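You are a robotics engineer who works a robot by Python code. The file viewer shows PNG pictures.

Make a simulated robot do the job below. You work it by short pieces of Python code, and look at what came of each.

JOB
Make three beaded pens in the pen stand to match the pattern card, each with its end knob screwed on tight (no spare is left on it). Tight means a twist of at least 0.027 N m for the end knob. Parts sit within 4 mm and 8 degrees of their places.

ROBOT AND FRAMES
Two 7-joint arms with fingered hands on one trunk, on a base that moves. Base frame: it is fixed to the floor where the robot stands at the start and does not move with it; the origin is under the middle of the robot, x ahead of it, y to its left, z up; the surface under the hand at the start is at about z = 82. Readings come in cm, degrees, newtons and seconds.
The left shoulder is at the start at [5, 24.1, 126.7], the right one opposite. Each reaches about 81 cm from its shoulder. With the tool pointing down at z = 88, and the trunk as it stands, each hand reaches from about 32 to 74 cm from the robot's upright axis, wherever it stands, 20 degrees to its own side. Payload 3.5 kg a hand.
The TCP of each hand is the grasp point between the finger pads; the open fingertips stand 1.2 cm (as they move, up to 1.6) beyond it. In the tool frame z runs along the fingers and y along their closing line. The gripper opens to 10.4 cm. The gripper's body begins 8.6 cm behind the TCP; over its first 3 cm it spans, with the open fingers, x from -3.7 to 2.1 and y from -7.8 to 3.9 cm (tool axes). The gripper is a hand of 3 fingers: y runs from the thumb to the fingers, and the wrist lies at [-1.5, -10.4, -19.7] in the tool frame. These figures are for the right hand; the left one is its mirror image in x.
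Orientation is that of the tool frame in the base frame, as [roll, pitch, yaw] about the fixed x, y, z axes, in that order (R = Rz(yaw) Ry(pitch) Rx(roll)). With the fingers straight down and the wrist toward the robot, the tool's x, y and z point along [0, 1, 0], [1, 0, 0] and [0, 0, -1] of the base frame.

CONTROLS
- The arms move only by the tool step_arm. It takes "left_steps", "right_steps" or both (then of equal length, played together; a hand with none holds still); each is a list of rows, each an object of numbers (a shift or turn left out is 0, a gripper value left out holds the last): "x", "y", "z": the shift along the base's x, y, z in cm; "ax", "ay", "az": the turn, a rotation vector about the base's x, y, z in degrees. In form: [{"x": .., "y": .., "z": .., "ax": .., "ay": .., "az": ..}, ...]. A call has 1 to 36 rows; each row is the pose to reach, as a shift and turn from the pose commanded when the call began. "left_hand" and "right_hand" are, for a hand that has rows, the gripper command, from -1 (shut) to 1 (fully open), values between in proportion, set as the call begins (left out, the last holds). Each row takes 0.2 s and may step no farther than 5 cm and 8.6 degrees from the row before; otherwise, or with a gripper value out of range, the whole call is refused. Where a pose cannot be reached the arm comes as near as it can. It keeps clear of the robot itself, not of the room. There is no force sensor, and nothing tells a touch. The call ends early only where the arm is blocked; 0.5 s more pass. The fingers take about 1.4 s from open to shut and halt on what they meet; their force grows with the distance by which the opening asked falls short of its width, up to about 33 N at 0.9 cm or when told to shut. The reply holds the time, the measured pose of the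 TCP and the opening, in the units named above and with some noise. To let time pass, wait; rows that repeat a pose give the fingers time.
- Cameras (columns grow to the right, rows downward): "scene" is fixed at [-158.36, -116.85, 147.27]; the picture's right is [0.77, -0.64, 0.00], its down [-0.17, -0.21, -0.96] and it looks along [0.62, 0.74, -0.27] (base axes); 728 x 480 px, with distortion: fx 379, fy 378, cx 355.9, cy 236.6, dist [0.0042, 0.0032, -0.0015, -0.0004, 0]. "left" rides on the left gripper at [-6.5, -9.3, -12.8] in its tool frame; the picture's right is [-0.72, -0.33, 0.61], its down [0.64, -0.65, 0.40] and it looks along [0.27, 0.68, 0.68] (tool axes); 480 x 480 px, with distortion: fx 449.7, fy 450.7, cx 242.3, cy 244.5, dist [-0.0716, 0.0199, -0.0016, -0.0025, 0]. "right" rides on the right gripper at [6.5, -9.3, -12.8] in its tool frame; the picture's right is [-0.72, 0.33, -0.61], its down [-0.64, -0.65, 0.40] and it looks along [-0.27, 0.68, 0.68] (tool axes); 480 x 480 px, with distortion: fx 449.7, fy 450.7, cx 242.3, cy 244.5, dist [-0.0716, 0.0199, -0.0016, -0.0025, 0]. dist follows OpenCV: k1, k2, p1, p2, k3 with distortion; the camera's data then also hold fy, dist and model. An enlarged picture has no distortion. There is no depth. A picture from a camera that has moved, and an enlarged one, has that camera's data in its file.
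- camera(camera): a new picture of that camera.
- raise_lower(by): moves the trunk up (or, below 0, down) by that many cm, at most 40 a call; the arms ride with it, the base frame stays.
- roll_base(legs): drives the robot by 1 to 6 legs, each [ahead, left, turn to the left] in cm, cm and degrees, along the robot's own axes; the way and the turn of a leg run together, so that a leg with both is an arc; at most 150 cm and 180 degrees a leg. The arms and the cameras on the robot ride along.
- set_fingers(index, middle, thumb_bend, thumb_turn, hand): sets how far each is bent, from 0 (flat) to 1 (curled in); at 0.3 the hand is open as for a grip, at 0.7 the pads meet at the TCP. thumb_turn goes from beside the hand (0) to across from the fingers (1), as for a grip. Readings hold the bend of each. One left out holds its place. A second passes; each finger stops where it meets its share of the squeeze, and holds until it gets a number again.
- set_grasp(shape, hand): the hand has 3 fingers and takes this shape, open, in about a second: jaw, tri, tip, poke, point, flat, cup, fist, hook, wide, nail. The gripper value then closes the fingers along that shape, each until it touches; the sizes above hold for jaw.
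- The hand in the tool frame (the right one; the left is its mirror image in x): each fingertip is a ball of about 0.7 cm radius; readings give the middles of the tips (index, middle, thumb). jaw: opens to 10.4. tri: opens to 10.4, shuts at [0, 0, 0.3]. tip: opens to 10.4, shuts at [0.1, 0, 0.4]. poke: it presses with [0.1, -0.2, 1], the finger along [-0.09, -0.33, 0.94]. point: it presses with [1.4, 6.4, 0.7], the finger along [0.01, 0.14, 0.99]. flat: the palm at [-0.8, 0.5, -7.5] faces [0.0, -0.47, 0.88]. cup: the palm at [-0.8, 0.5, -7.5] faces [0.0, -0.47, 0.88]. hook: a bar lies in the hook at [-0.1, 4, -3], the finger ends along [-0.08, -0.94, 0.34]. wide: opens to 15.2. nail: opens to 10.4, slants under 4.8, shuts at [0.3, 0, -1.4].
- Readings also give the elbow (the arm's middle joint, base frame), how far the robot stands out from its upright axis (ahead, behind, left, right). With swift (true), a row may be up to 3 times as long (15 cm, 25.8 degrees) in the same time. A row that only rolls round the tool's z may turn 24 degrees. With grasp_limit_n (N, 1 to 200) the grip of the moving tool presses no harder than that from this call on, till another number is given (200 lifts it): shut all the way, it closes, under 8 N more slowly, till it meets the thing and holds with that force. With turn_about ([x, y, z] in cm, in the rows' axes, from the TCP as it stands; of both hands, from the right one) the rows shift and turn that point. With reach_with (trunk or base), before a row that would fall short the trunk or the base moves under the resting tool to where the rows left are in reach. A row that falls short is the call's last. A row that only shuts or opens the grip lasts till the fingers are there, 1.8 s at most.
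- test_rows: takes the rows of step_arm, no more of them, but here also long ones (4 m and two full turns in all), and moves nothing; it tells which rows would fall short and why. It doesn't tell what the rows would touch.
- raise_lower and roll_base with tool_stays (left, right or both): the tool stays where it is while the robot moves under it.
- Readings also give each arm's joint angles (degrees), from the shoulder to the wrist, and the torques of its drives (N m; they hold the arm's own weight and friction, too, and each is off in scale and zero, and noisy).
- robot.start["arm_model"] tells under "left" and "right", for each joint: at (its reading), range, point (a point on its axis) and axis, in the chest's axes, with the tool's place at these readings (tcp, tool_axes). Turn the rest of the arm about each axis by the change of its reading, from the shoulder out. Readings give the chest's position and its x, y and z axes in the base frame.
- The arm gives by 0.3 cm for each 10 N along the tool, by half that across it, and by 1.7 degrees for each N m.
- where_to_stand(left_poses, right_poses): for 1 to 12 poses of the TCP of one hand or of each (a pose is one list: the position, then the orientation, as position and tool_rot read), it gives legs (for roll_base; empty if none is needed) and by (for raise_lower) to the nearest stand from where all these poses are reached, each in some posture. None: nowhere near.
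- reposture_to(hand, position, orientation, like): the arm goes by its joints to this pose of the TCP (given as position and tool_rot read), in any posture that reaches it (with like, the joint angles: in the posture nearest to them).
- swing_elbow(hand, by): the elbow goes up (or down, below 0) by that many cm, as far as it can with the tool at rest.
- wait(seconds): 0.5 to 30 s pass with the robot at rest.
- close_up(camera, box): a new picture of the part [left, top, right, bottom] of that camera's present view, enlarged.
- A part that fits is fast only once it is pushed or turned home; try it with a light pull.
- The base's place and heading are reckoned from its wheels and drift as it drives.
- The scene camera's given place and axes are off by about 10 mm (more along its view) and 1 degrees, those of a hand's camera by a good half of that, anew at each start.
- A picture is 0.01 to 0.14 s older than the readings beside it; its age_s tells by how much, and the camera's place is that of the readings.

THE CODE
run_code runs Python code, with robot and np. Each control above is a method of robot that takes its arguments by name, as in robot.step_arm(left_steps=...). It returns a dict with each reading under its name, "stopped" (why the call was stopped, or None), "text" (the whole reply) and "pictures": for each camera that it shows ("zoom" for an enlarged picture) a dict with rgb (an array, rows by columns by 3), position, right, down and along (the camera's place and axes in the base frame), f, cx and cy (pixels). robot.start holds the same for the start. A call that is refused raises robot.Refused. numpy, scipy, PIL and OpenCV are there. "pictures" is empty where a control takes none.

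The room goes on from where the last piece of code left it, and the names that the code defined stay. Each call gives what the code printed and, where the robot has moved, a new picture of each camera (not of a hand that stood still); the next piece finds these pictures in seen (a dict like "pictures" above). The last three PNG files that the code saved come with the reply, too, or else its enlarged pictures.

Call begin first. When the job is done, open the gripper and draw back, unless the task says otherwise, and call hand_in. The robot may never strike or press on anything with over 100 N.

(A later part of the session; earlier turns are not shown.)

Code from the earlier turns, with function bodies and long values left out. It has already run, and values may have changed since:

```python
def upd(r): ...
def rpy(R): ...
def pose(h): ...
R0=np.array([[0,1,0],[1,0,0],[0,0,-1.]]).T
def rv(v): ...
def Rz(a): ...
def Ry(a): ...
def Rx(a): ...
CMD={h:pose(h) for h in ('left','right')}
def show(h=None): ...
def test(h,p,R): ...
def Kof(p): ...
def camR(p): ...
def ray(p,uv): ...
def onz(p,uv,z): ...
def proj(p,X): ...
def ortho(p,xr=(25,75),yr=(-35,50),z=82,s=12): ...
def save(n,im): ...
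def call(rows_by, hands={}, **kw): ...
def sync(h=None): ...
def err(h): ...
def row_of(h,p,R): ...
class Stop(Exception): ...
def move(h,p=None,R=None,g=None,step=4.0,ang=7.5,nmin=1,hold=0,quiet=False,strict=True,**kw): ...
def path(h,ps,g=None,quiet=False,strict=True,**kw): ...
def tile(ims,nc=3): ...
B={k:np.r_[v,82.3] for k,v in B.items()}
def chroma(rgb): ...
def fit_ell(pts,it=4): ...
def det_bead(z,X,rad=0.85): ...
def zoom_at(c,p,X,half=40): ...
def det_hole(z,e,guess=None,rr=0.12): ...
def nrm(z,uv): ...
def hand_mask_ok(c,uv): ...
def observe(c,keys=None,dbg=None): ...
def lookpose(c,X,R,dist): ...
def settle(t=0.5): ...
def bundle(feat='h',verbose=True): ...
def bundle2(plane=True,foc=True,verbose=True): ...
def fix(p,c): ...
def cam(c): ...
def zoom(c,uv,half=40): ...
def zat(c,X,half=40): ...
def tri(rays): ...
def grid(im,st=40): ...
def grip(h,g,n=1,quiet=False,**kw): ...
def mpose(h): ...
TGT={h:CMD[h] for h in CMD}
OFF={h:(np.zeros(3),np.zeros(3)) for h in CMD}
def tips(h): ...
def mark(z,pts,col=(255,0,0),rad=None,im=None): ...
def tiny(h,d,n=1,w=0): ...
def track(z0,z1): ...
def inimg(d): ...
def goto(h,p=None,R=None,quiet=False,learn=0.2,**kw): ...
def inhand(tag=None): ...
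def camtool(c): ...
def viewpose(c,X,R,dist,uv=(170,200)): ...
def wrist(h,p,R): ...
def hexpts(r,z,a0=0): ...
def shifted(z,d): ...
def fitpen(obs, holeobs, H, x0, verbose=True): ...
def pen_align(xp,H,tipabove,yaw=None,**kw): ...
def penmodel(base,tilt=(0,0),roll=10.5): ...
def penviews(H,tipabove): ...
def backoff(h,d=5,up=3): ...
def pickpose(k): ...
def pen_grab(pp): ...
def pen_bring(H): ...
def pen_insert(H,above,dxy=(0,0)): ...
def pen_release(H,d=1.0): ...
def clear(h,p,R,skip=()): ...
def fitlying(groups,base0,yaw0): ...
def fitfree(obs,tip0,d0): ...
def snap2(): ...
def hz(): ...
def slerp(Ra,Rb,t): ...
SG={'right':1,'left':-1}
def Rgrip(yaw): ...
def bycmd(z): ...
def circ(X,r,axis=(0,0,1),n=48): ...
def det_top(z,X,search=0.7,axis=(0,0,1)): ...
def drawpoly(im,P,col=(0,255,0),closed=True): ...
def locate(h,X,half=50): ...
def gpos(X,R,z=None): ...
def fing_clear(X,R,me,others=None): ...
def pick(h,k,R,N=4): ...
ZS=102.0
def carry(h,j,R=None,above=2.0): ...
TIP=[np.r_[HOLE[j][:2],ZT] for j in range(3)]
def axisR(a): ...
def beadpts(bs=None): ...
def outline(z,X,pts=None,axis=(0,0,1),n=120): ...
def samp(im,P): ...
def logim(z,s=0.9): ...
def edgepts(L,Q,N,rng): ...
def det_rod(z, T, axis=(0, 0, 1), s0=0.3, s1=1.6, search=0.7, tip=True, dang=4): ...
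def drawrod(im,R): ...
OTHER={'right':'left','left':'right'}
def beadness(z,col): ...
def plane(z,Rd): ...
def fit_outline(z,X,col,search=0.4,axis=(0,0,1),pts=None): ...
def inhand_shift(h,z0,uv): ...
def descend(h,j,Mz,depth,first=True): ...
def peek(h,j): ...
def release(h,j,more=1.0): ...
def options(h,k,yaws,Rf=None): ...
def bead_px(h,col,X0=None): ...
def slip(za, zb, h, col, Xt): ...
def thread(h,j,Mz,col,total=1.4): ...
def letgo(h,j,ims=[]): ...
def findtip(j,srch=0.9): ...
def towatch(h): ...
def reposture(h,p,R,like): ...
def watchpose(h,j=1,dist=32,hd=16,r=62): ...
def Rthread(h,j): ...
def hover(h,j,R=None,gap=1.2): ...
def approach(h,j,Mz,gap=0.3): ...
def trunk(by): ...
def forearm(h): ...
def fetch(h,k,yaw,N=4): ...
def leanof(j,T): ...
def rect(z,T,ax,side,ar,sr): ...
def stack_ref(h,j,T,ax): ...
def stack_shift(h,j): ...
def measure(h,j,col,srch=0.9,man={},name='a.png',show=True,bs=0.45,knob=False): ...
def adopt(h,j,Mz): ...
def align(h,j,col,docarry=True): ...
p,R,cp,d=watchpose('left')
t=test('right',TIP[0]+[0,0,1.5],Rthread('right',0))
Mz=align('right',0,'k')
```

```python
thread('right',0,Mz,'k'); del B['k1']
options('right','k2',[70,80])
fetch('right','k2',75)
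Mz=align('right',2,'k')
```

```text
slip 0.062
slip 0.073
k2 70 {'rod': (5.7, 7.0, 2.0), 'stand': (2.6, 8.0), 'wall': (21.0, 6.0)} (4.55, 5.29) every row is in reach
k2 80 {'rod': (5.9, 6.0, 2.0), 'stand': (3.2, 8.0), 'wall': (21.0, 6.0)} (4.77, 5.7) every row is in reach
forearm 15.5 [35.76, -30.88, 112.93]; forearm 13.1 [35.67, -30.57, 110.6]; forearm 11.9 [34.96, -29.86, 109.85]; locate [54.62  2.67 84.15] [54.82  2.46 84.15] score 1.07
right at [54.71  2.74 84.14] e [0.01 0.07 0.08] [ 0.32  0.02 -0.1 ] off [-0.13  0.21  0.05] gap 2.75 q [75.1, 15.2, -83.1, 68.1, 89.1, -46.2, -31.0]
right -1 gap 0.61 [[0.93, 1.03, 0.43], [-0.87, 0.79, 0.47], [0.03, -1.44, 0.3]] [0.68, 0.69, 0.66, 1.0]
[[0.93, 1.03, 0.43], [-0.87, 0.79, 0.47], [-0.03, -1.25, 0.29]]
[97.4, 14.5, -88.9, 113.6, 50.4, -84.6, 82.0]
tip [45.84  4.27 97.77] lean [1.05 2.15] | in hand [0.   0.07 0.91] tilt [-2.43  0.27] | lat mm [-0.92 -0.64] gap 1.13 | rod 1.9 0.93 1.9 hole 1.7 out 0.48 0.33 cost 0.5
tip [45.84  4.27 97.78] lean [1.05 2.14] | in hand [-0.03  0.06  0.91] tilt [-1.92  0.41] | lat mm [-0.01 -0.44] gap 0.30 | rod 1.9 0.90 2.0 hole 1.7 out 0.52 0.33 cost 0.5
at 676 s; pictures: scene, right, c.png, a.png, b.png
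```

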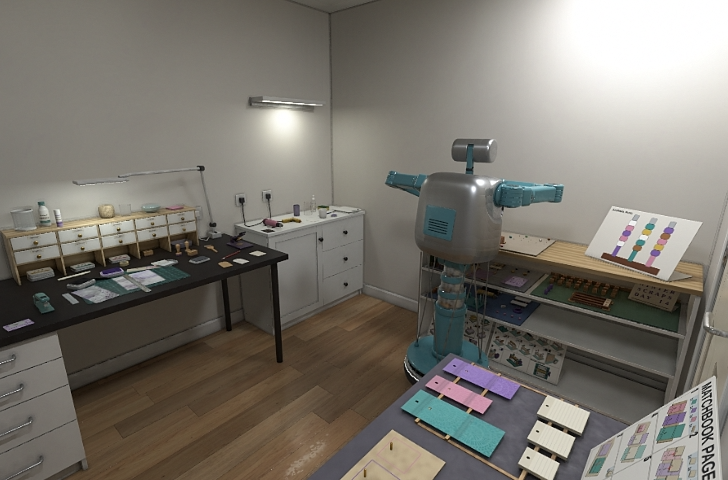

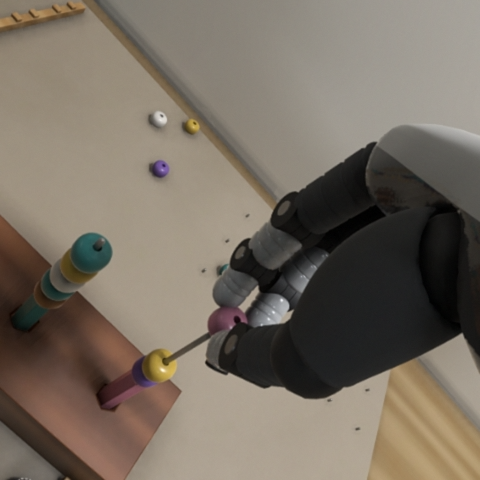

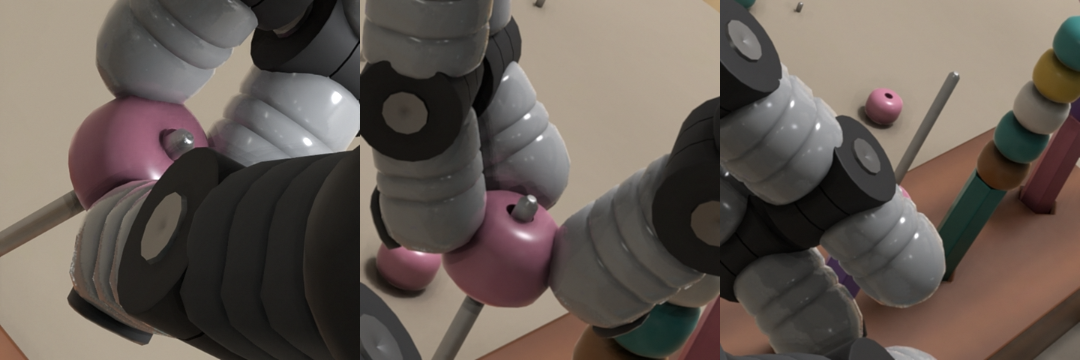

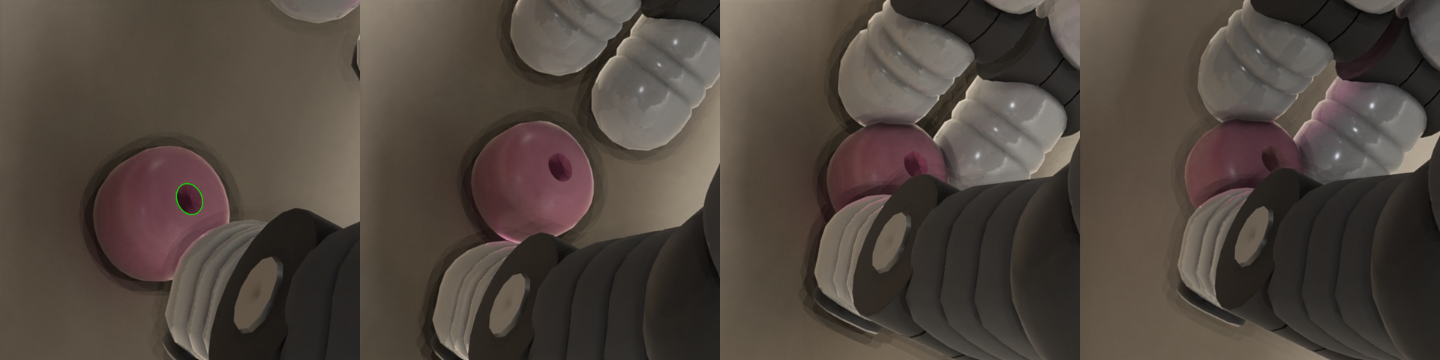

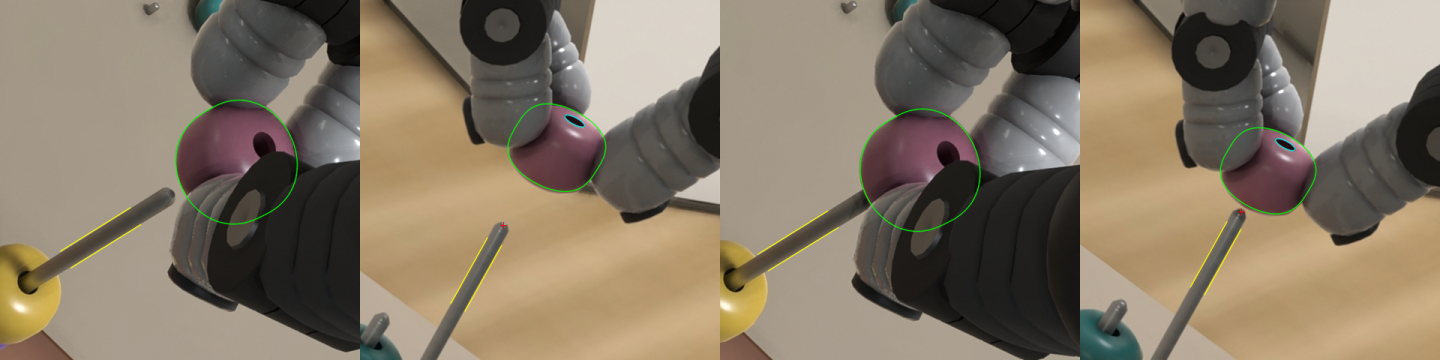

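```python
thread('right',2,Mz,'k'); del B['k2']
goto('right',[62,-12,100],Rgrip(15)); settle()
pr=cam('right'); X=B['b1']
za=zat('right',X+[2,0,0],90); zb=zat('left',X+[2,0,0],40)
save('a.png',np.hstack([grid(mark(za,[X+[0,0,.6]])),grid(mark(zb,[X+[0,0,.6]]))]))
save('b.png',ortho(pr,xr=(64,90),yr=(-22,8),z=82.3,s=22))
for y in (10,40,60):
    R=Rgrip(y); print(y,clear('right',gpos(X,R),R),robot.where_to_stand(right_poses=[[float(a) for a in np.r_[gpos(X,R)+[0,0,dz],rpy(R)]] for dz in (0,8)])['text'],test('right',gpos(X,R),R)[:420])
```

```text
slip 0.0
slip 0.0
right at [ 61.83 -11.94 100.1 ] e [-0.17  0.06  0.1 ] [0.04 0.63 0.3 ] off [-0.17  0.23  0.07] gap 2.41 q [96.8, 33.1, -87.6, 89.7, 61.0, -63.0, 47.9]
10 {'rod': (19.0, 0.0, 2.0), 'stand': (18.0, 0.0), 'wall': (-0.4, 9.0), 'mat': (6.0, 7.0)} legs: [[7.5, 0.0, 0.0]]
by: -20.0 right hand would fall short: row 3 (row 3: the arm is stretched; short by 4.7 cm and 1.0 degrees; the last pose is in reach with the trunk moved by -20.0 cm; with reach_with the robot looks for a place from which the rows are in reach)
right fingertips at the last pose, as now bent (base frame): [[79.6, -11.2, 83.7], [79.9, -13.0, 83.7], [75.7, -12.9, 83.5]]
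40 {'rod': (22.7, 0.0, 2.0), 'stand': (21.3, 0.0), 'wall': (0.2, 9.0), 'mat': (6.0, 7.0)} legs: [[15.0, 0.0, 0.0]]
by: -10.0 right hand would fall short: row 3 (row 3: the arm is stretched; short by 6.8 cm and 7.0 degrees; the last pose is in reach with the trunk moved by -25.0 cm; with reach_with the robot looks for a place from which the rows are in reach)
right fingertips at the last pose, as now bent (base frame): [[78.7, -10.4, 83.7], [79.9, -11.8, 83.7], [76.2, -13.8, 83.5]]
60 {'rod': (27.1, 0.0, 2.0), 'stand': (25.3, 0.0), 'wall': (0.9, 9.0), 'mat': (6.0, 7.0)} legs: [[15.0, 0.0, 0.0], [0.0, 0.0, 15.0]]
by: -10.0 right hand would fall short: row 2, 3 (row 2: the arm is stretched; short by 1.1 cm and 2.0 degrees; the last pose is in reach with the trunk moved by -25.0 cm; with reach_with the robot looks for a place from which the rows are in reach)
right fingertips at the last pose, as now bent (base frame): [[78.0, -10.2, 83.7], [79.5, -11.1, 83.7], [76.8, -14.3, 83.5]]
at 688 s; pictures: scene, right, c.png, a.png, b.png
```

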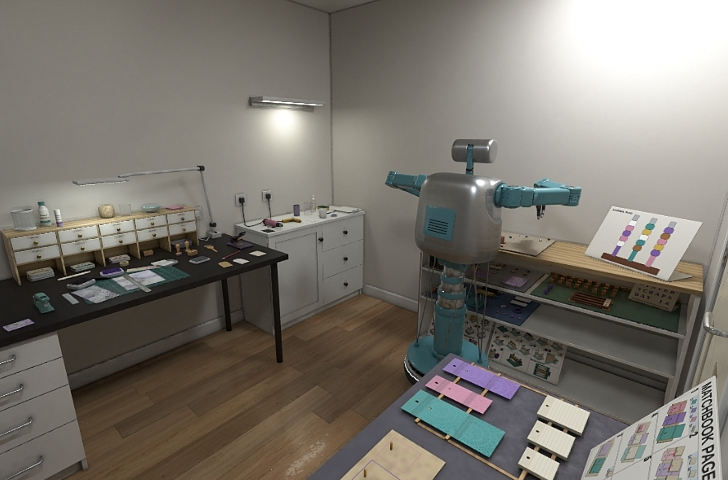

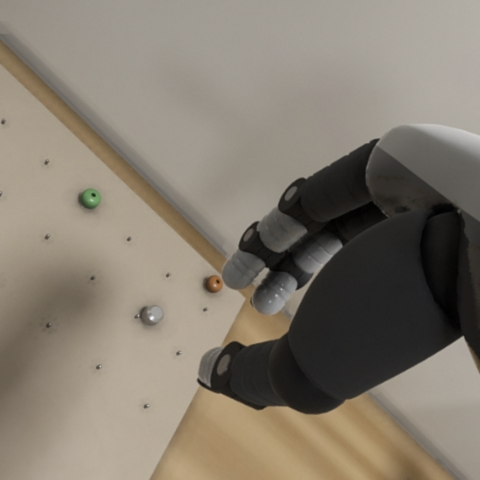

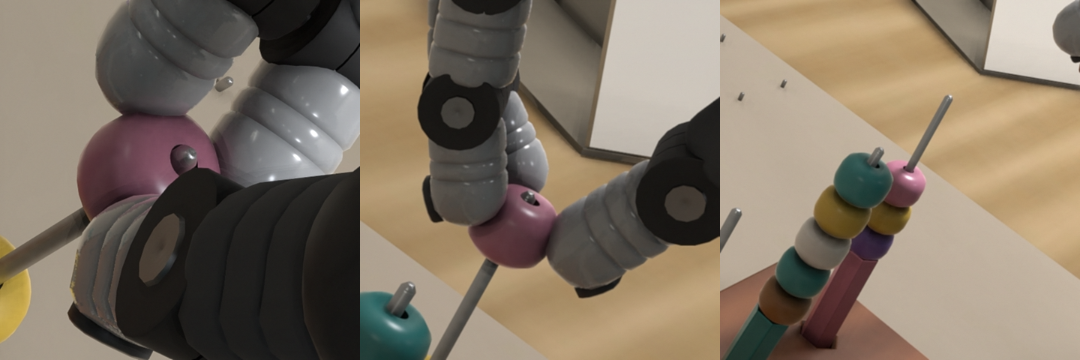

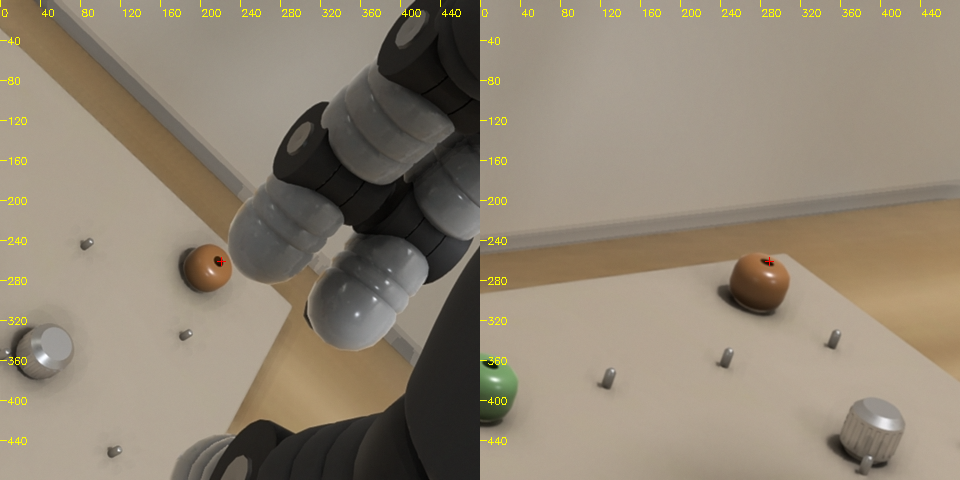

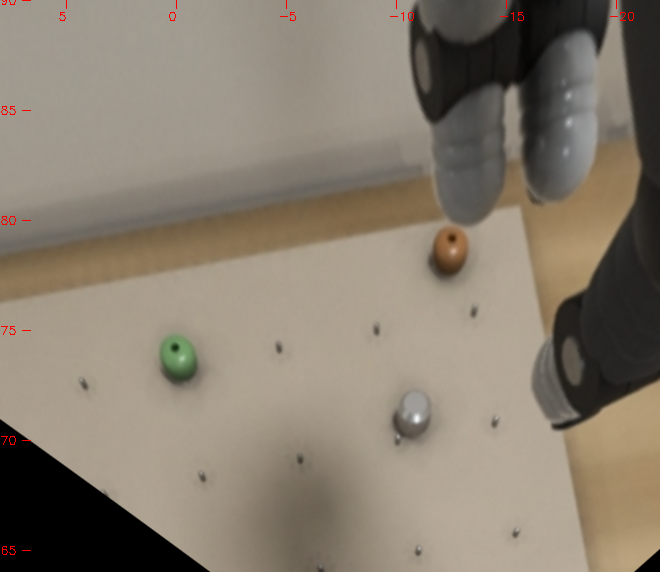

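```python
def resync(h):
    sync(h); TGT[h]=CMD[h]; OFF[h]=(np.zeros(3),np.zeros(3))
goto('left',TGT['left'][0]+[0,2,4],quiet=True)
goto('right',[68,-12,102],Rgrip(45),quiet=True)
r=upd(robot.roll_base(legs=[[0,0,30]],tool_stays='right')); print(r['stopped'],r['robot x, y, heading'],r['chest position']); show()
print(pose('right')[0]-TGT['right'][0])
resync('left'); resync('right')
options('right','b1',[45,55,65])
```

```text
None [-0.17, -0.08, 30.0] [4.38, 2.52, 119.3]
left [17.7, 41.85, 103.65] [-179.7, 62.2, 104.4] gap 0.51 q [67.1, 99.1, -77.8, 118.4, 162.4, -42.2, -20.9]
right [68.02, -11.89, 102.07] [177.0, 0.3, 135.2] gap 2.41 q [88.6, 80.3, -75.2, 95.9, 88.6, -55.7, 0.2]
[0.02 0.11 0.07]
b1 45 {'rod': (23.7, 0.0, 2.0), 'stand': (22.2, 0.0), 'wall': (0.3, 9.0)} (0.45, 9.56) every row is in reach
b1 55 {'rod': (25.9, 0.0, 2.0), 'stand': (24.3, 0.0), 'wall': (0.7, 9.0)} (0.76, 9.17) every row is in reach
b1 65 {'rod': (28.3, 0.0, 2.0), 'stand': (26.4, 0.0), 'wall': (1.1, 9.0)} (1.09, 8.85) every row is in reach
at 694 s; pictures: scene, right, left
```

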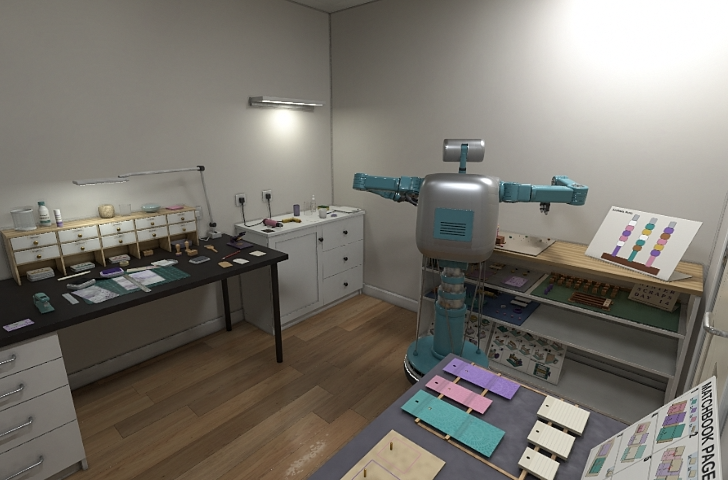

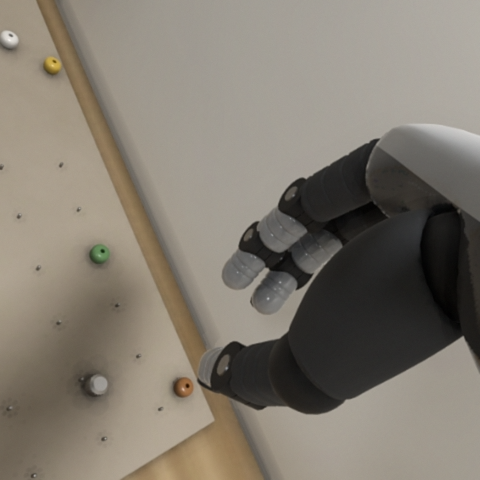

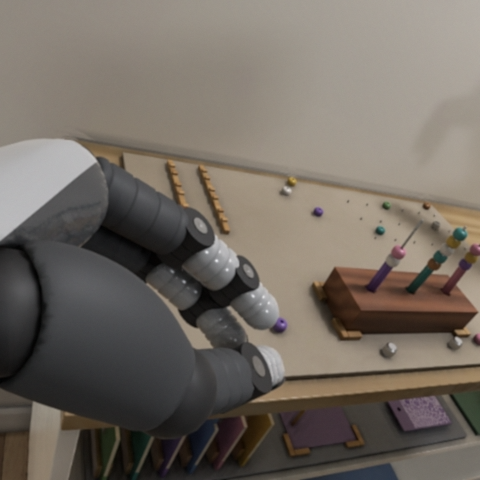

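```python
X,s,im=locate('right',B['b1'],40); d=X-B['b1']; print('drift',d)
Xg,s,im2=locate('right',B['g'],40); print('drift',Xg-B['g'])
B['b1']=X; R=Rgrip(65)
goto('right',gpos(X,R)+[-4,0,9],R); goto('right',gpos(X,R)+[-2,0,3.5],step=1.5); goto('right',gpos(X,R)+[0,0,2.6],step=0.5)
pick('right','b1',R)
goto('right',TGT['right'][0]+[-5,0,5],step=1.5)
```

```text
locate [ 77.44 -12.32  84.15] [ 77.64 -12.44  84.15] score 1.83
drift [-0.04  0.01  0.  ]
locate [72.72 -0.47 84.15] [72.92 -0.59 84.15] score 1.76
drift [-0.06 -0.03  0.  ]
right at [ 73.55 -12.22  93.14] e [0.03 0.08 0.08] [ 0.26  0.32 -0.1 ] off [0.01 0.02 0.02] gap 2.41 q [78.3, 64.9, -72.5, 61.0, 112.8, -56.8, -49.6]
right at [ 75.55 -12.48  87.64] e [ 0.03 -0.18  0.08] [-0.01  0.22 -0.1 ] off [ 0.01 -0.02  0.03] gap 2.41 q [73.3, 56.1, -69.8, 45.0, 115.8, -56.2, -61.2]
right at [ 77.58 -12.12  86.65] e [ 0.06  0.18 -0.01] [ 0.04  0.09 -0.2 ] off [0.02 0.02 0.03] gap 2.41 q [76.2, 46.2, -67.9, 25.0, 116.6, -61.4, -71.4]
locate [ 77.47 -12.4   84.15] [ 77.42 -12.38  84.15] score 1.36
right at [ 77.41 -12.22  84.24] e [-0.07  0.12  0.18] [-0.18 -0.14 -0.  ] off [0.01 0.03 0.05] gap 2.73 q [76.6, 39.0, -64.5, 10.0, 116.3, -63.5, -80.7]
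right -1 gap 0.41 [[0.88, 0.84, 0.58], [-0.9, 0.94, 0.37], [0.0, -1.35, 0.35]] [0.68, 0.68, 0.67, 1.0]
[[0.99, 0.86, 0.5], [-0.9, 0.94, 0.37], [0.04, -1.23, 0.28]]
right at [ 72.52 -12.19  91.35] e [ 0.04  0.15 -0.11] [ 0.  -0.  -0.2] off [0.01 0.05 0.  ] gap 0.35 q [71.3, 66.2, -65.9, 65.3, 109.2, -55.0, -47.7]
at 707 s; pictures: scene, right, a.png
```

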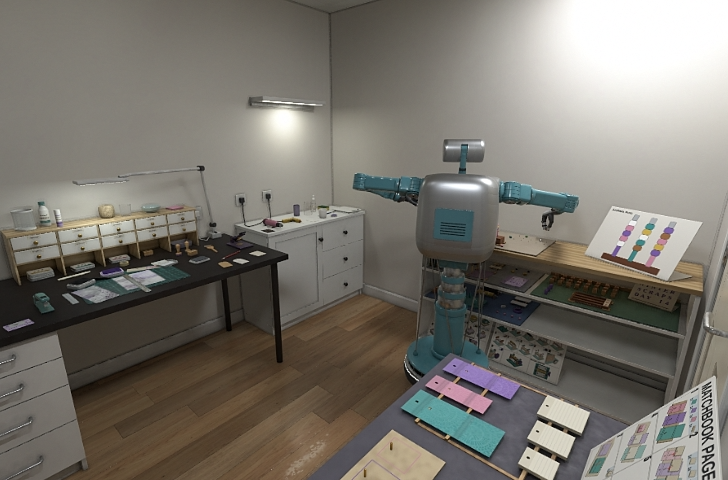

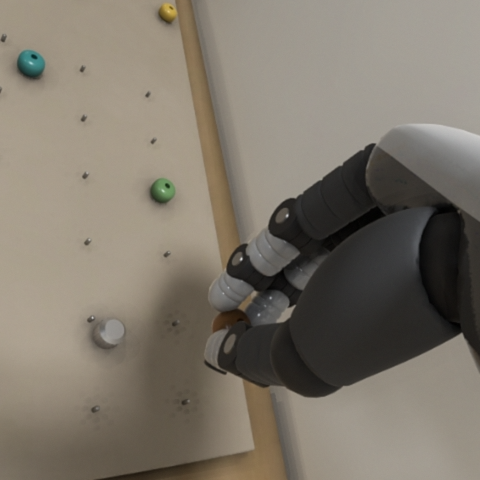

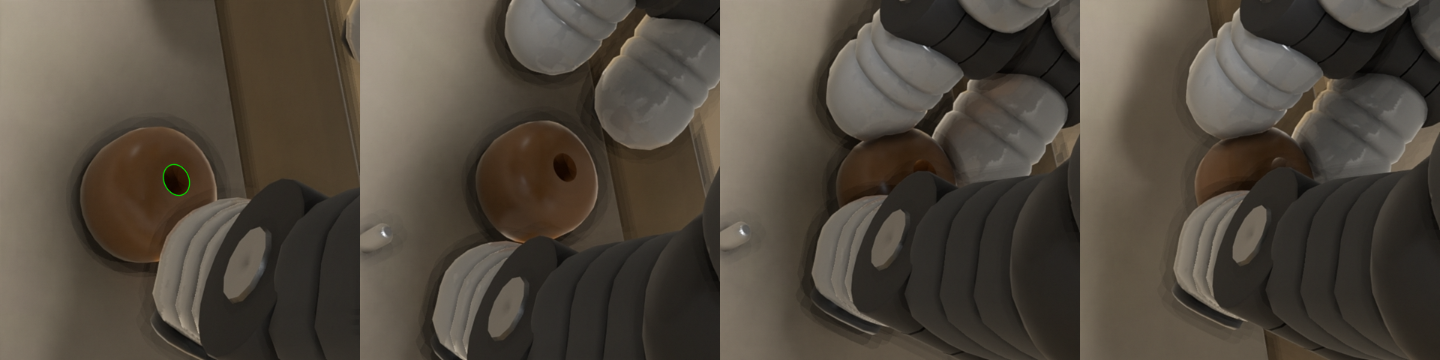

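```python
goto('right',[62,-12,98],Rgrip(35),step=2,ang=5,quiet=True)
r=upd(robot.roll_base(legs=[[0,0,-30]],tool_stays='right')); print(r['stopped'],r['robot x, y, heading'],r['chest position']); show()
resync('left'); resync('right')
p,R,cp,d=watchpose('left'); goto('left',p,R)
Mz=align('right',2,'b')
```

```text
None [-0.18, 0.05, 0.0] [5.07, 0.04, 119.34]
left [36.07, 27.52, 103.76] [-179.6, 62.0, 74.6] gap 0.51 q [67.1, 99.1, -77.7, 118.4, 162.4, -42.3, -20.8]
right [62.28, -11.77, 98.0] [176.8, 0.0, 125.2] gap 0.39 q [85.0, 33.9, -73.5, 84.5, 68.3, -58.9, 15.4]
left at [36.21 25.66 99.62] e [-0.01  0.21 -0.14] [-0.03  0.25  0.36] off [-0.    0.04 -0.03] gap 0.51 q [64.4, 94.9, -82.3, 118.9, 164.2, -36.1, -27.9]
[90.1, 13.8, -79.0, 113.6, 47.3, -92.4, 75.0]
tip [45.84  4.24 97.72] lean [1.47 1.12] | in hand [-0.33  0.09  0.89] tilt [-3.54 -0.61] | lat mm [ 0.94 -2.84] gap 2.37 | rod 1.9 0.91 1.9 hole 1.8 out 0.50 0.34 cost 0.7
stack [-0.13 -0.74  0.02] 0.96 tip moved [-0.05  0.   -0.33]
tip [45.84  4.24 97.69] lean [1.47 1.12] | in hand [-0.21 -0.    0.86] tilt [-2.85 -0.51] | lat mm [-1.3   0.86] gap 0.35 | rod 1.9 0.86 0.0 hole 1.9 out 0.47 0.34 cost 0.5
stack [-0.13 -0.74  0.02] 0.96 tip moved [0.  0.  0.2]
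tip [45.84  4.24 97.74] lean [1.47 1.12] | in hand [-0.22  0.02  0.93] tilt [-2.88 -0.15] | lat mm [-0.07  0.21] gap 0.19 | rod 1.9 0.83 0.0 hole 1.9 out 0.46 0.35 cost 0.5
at 726 s; pictures: scene, right, left, b.png
```

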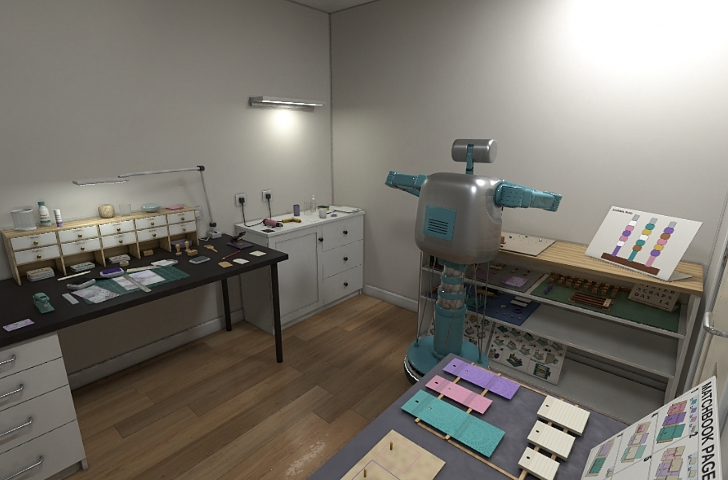

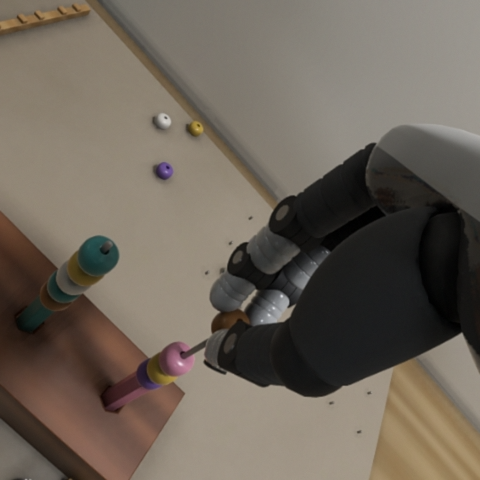

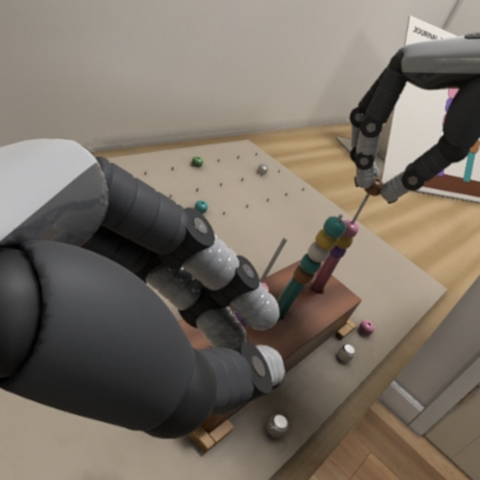

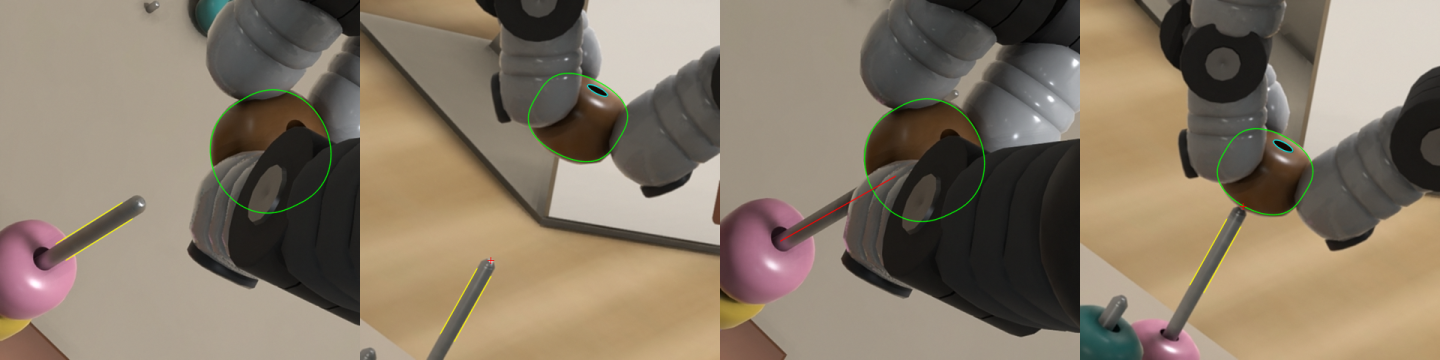

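```python
thread('right',2,Mz,'b'); del B['b1']
def swap_to(worker):
    w=OTHER[worker]; s=SG[w]; p,R,cp,d=watchpose(w)
    # the old worker goes out to its side first
    if w=='left':
        goto(w,[46,24,104],quiet=True); goto(w,[42,28,103],R,quiet=True)
    else:
        goto(w,[46,-8,104],quiet=True); goto(w,[42,-9,103],R,quiet=True)
    goto(w,p,quiet=True); grip(w,-0.9,quiet=True)
    if worker=='left':
        goto(worker,[44,29,103],quiet=True); goto(worker,[52,27,104],Rgrip(-20),quiet=True)
    else:
        goto(worker,[45,-12,104],quiet=True); goto(worker,[52,-10,104],Rgrip(30),quiet=True)
    show()
swap_to('left')
options('left','p1',[-10,10]); options('left','p3',[-30,-10,10])
```

```text
slip 0.004
slip 0.004
left [51.94, 27.19, 104.09] [176.8, -0.1, 69.8] gap 0.51 q [93.4, 67.1, -77.0, 114.9, 72.7, -63.2, 30.3]
right [38.4, -5.04, 98.49] [-179.9, -62.1, 106.0] gap 0.39 q [48.4, 61.4, -62.7, 130.8, 66.7, -22.9, 67.5]
p1 -10 {'rod': (3.8, 0.0, 1.0), 'stand': (9.0, 0.0), 'wall': (7.9, 9.0)} (7.17, 3.2) every row is in reach
p1 10 {'rod': (4.1, 2.0, 0.0), 'stand': (9.6, 0.0), 'wall': (7.6, 9.0)} (7.77, 2.45) every row is in reach
p3 -30 {'rod': (7.3, 9.0, 0.0), 'stand': (4.9, 9.0), 'wall': (31.7, 9.0)} (28.42, 23.95) every row is in reach
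p3 -10 {'rod': (8.2, 9.0, 0.0), 'stand': (5.8, 9.0), 'wall': (31.1, 9.0)} (28.42, 23.89) every row is in reach
p3 10 {'rod': (8.9, 6.0, 0.0), 'stand': (6.8, 9.0), 'wall': (30.9, 9.0)} (28.72, 24.0) every row is in reach
at 745 s; pictures: scene, right, left, c.png
```

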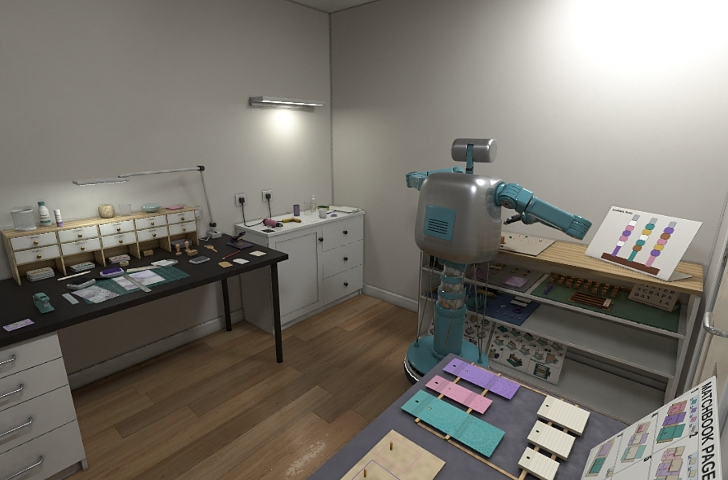

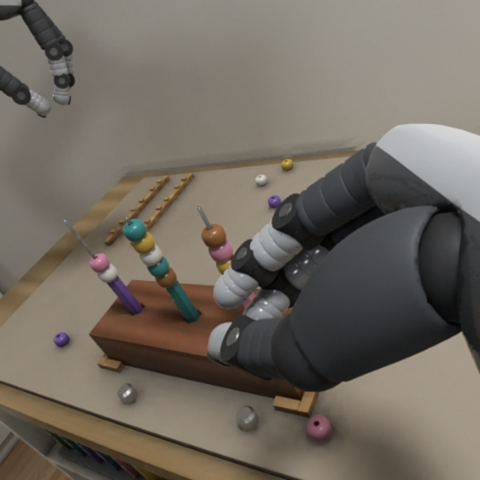

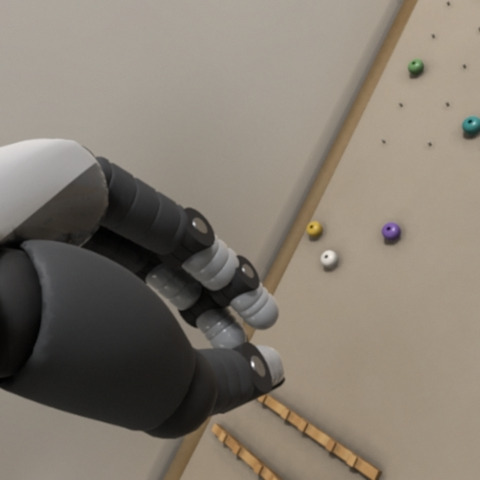

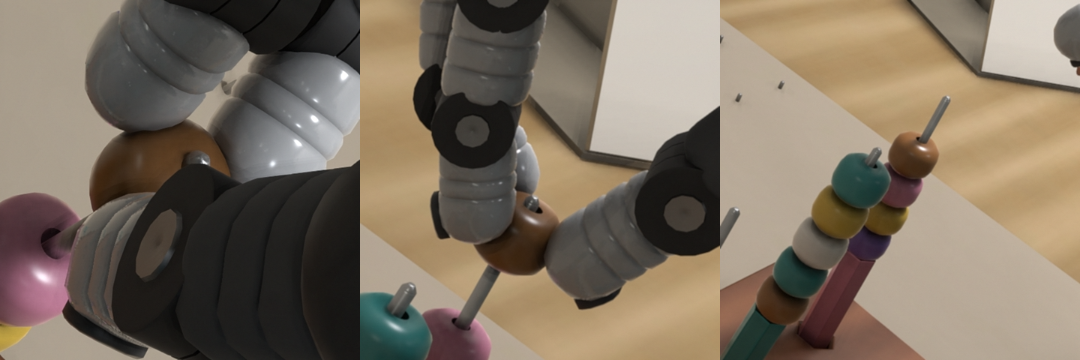

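```python
fetch('left','p1',0)
Mz=align('left',0,'p')
thread('left',0,Mz,'p'); del B['p1']
```

```text
left -0.5 gap 2.48 [[-0.93, 1.96, 0.39], [0.9, 2.08, 0.43], [-0.01, -2.12, 0.31]] [0.6, 0.6, 0.61, 1.0]
forearm 11.3 [33.37, 38.24, 114.65]; forearm 8.2 [33.31, 37.51, 113.13]; forearm 6.5 [33.14, 37.2, 111.42]; locate [64.14 16.16 84.15] [64.05 16.23 84.15] score 1.6
left at [64.19 16.22 84.23] e [0.01 0.04 0.17] [ 0.   0.1 -0.1] off [ 0.05  0.1  -0.02] gap 2.53 q [78.5, 29.2, -88.9, 77.2, 39.0, -55.4, 64.2]
left -1 gap 0.63 [[-0.89, 0.82, 0.36], [0.89, 0.76, 0.37], [0.05, -1.54, 0.31]] [0.69, 0.69, 0.65, 1.0]
[[-0.78, 0.81, 0.36], [0.89, 0.76, 0.37], [0.02, -1.37, 0.33]]
[92.0, 56.8, -82.7, 140.5, 51.3, -81.4, 73.2]
tip [42.55 16.79 97.79] lean [-2.66  0.36] | in hand [ 0.08 -0.23  0.8 ] tilt [-4.18 -0.47] | lat mm [1.69 1.44] gap 1.19 | rod 1.1 0.71 1.9 hole 1.5 out 0.48 0.43 cost 1.1
tip [42.48 16.61 97.88] lean [-2.66  0.36] | in hand [-0.13 -0.13  0.81] tilt [-3.12 -0.87] | lat mm [ 1.15 -0.41] gap 0.20 | rod 1.1 0.88 1.8 hole 1.5 out 0.47 0.41 cost 0.8
tip [42.52 16.72 97.88] lean [-2.61  0.52] | in hand [-0.04 -0.21  0.82] tilt [-0.72 -1.1 ] | lat mm [-0.93 -0.08] gap 0.29 | rod 1.1 0.84 1.8 hole 1.5 out 0.48 0.44 cost 0.2
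tip [42.56 16.82 97.84] lean [-2.62  0.49] | in hand [ 0.06 -0.11  0.84] tilt [-2.39 -0.52] | lat mm [ 0.71 -0.34] gap 0.31 | rod 1.1 0.87 1.9 hole 1.5 out 0.48 0.44 cost 0.4
slip 0.006
slip 0.006
at 782 s; pictures: scene, left, a.png, b.png, c.png
```

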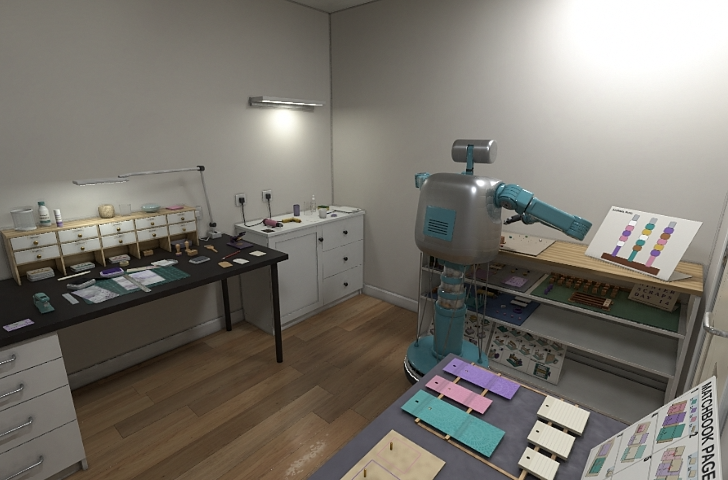

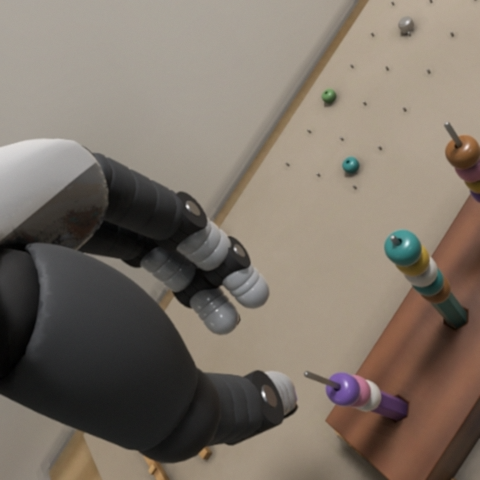

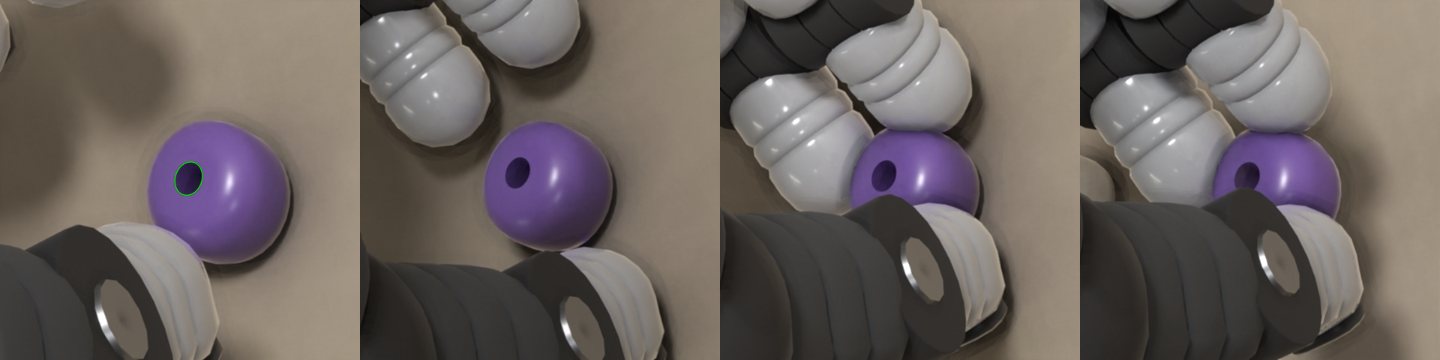

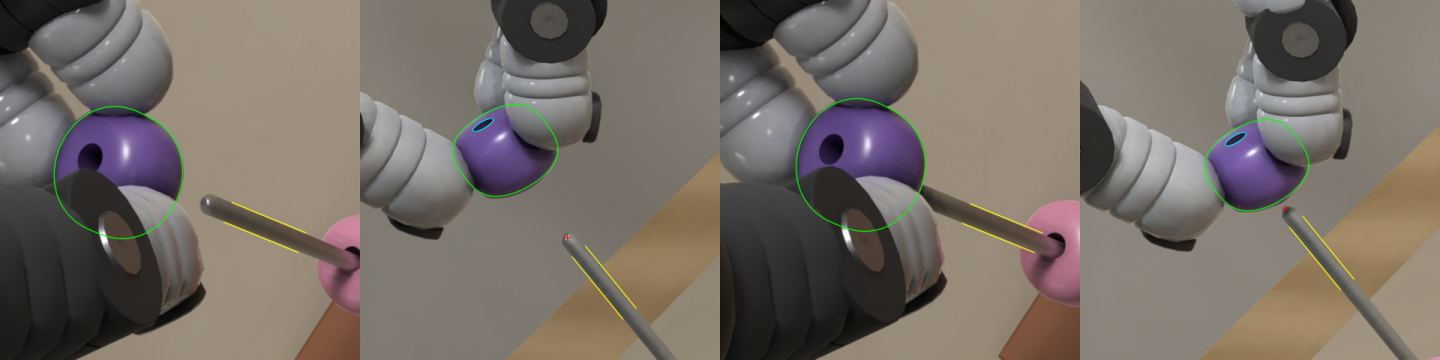

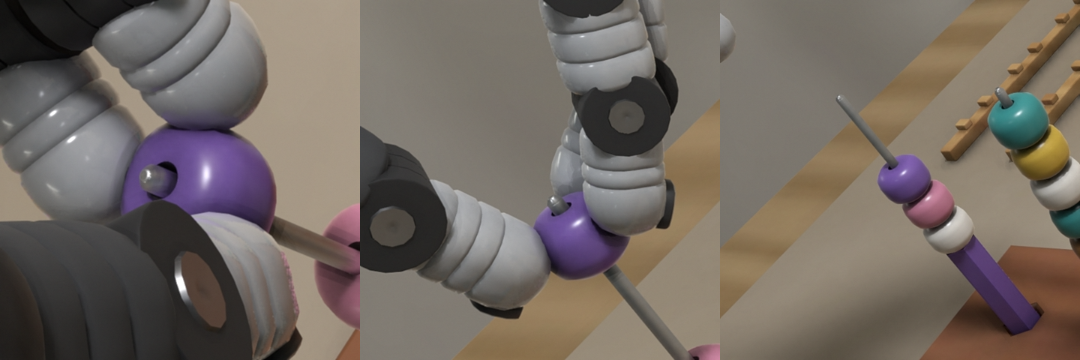

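```python
R=Rgrip(-20); X=B['p3']
goto('left',[47,29,102],R,quiet=True); goto('left',[45,29,91],quiet=True); goto('left',gpos(X,R)+[0,0,5])
pick('left','p3',R)
goto('left',[45,29,91],step=2,quiet=True); goto('left',[47,28,102],step=2,quiet=True)
Mz=align('left',2,'p')
```

```text
left at [38.52 27.86 89.11] e [ 0.06 -0.02  0.05] [ 0.03 -0.22 -0.  ] off [0.06 0.09 0.02] gap 2.34 q [69.1, 85.2, -88.5, 139.2, 34.4, -45.4, 54.1]
locate [38.31 27.94 84.15] [38.33 27.87 84.15] score 1.74
left at [38.36 27.97 84.34] e [-0.02  0.07  0.28] [ 0.03 -0.22 -0.1 ] off [0.09 0.08 0.05] gap 2.33 q [62.4, 81.6, -91.1, 133.8, 22.8, -41.0, 60.1]
left -1 gap 0.01 [[-0.92, 0.65, 0.38], [0.87, 0.63, 0.38], [0.07, -1.61, 0.37]] [0.69, 0.7, 0.7, 1.0]
[[-0.92, 0.67, 0.35], [0.92, 0.72, 0.35], [0.05, -1.61, 0.4]]
[96.0, 34.1, -84.4, 123.9, 55.6, -75.8, 64.8]
tip [45.59  4.35 97.91] lean [0.51 1.55] | in hand [ 0.01 -0.3   0.79] tilt [-1.19 -0.07] | lat mm [ 0.44 -1.27] gap 2.18 | rod 1.5 0.88 1.9 hole 1.6 out 0.46 0.40 cost 0.1
stack [ 0.13 -0.74  0.02] 0.97 tip moved [ 0.   -0.01 -0.27]
tip [45.59  4.35 97.88] lean [0.51 1.55] | in hand [-0.09 -0.21  0.77] tilt [-1.04 -0.01] | lat mm [ 0.35 -1.32] gap 0.35 | rod 1.5 0.89 0.0 hole 1.6 out 0.48 0.39 cost 0.1
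stack [ 0.08 -0.44  0.01] 0.97 tip moved [-0.03 -0.    0.05]
tip [45.59  4.35 97.91] lean [0.51 1.55] | in hand [-0.05 -0.21  0.74] tilt [-0.61 -0.21] | lat mm [0.18 0.05] gap 0.30 | rod 1.5 0.90 0.0 hole 1.6 out 0.48 0.38 cost 0.0
at 807 s; pictures: scene, left, a.png, b.png
```

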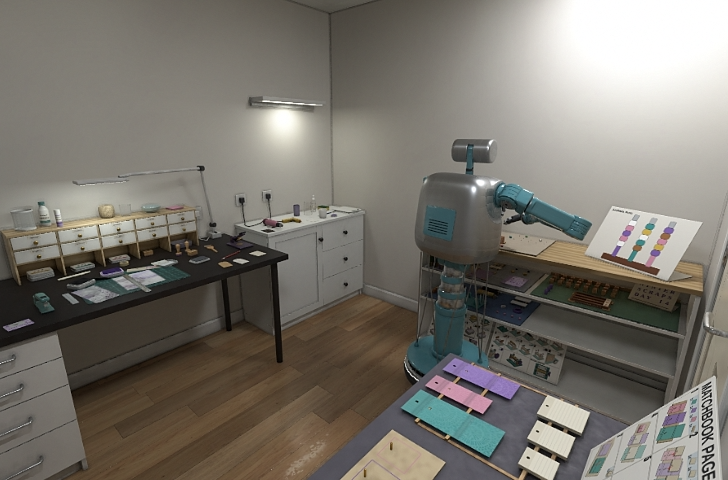

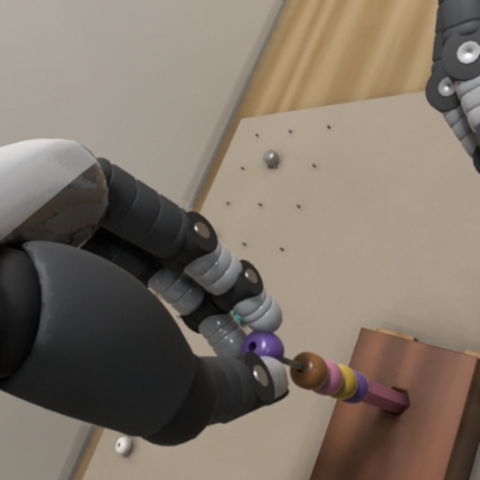

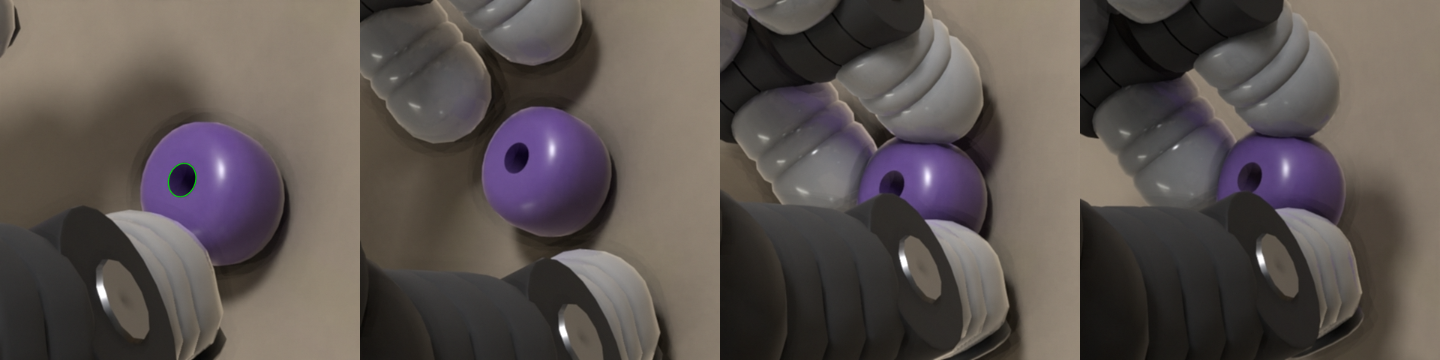

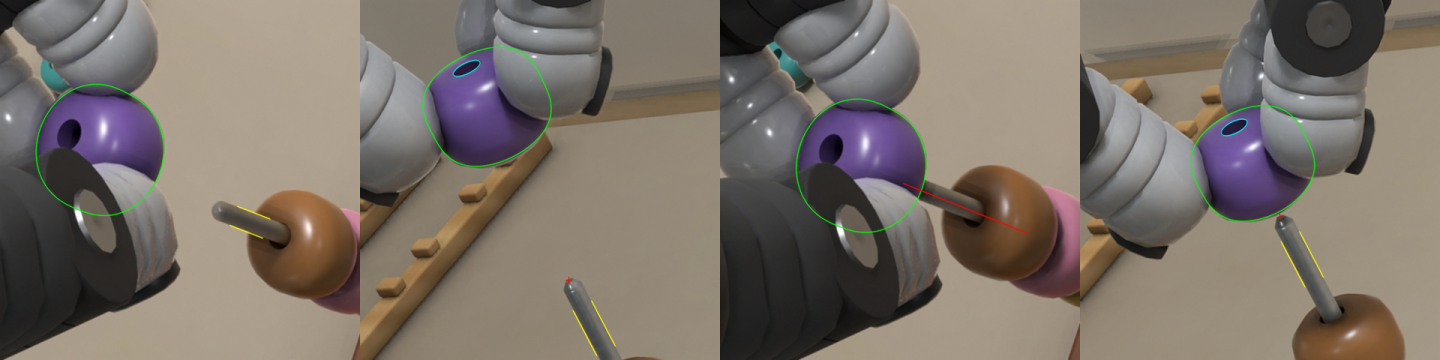

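```python
thread('left',2,Mz,'p',total=1.3); del B['p3']
swap_to('right')
R=Ry(28)@R0
p,cp,d=viewpose('right',[41.5,-1,83],R,33,(130,300)); print(p,cp,test('right',p,R)[:200],clear('right',p,R))
```

```text
slip 0.0
slip 0.012
left [36.26, 25.47, 99.75] [179.6, 62.0, 73.8] gap 0.59 q [67.6, 94.6, -85.2, 118.7, 163.6, -36.2, -27.8]
right [51.87, -9.91, 103.99] [177.1, 0.1, 119.9] gap 0.39 q [89.8, 41.1, -72.1, 113.4, 62.9, -73.7, 42.1]
[42.82 -2.36 99.17] [ 40.18   4.13 115.57] every row is in reach
right fingertips at the last pose, as now bent (base frame): [[43.6, -1.6, 98.4], [43.6, -3.3, 98.4], [41.9, -2.4, 99.5]] {'rod': (4.5, 10.0, 2.0), 'stand': (11.7, 10.0), 'wall': (29.6, 6.0), 'mat': (20.7, 6.0)}
at 825 s; pictures: scene, right, left, c.png
```

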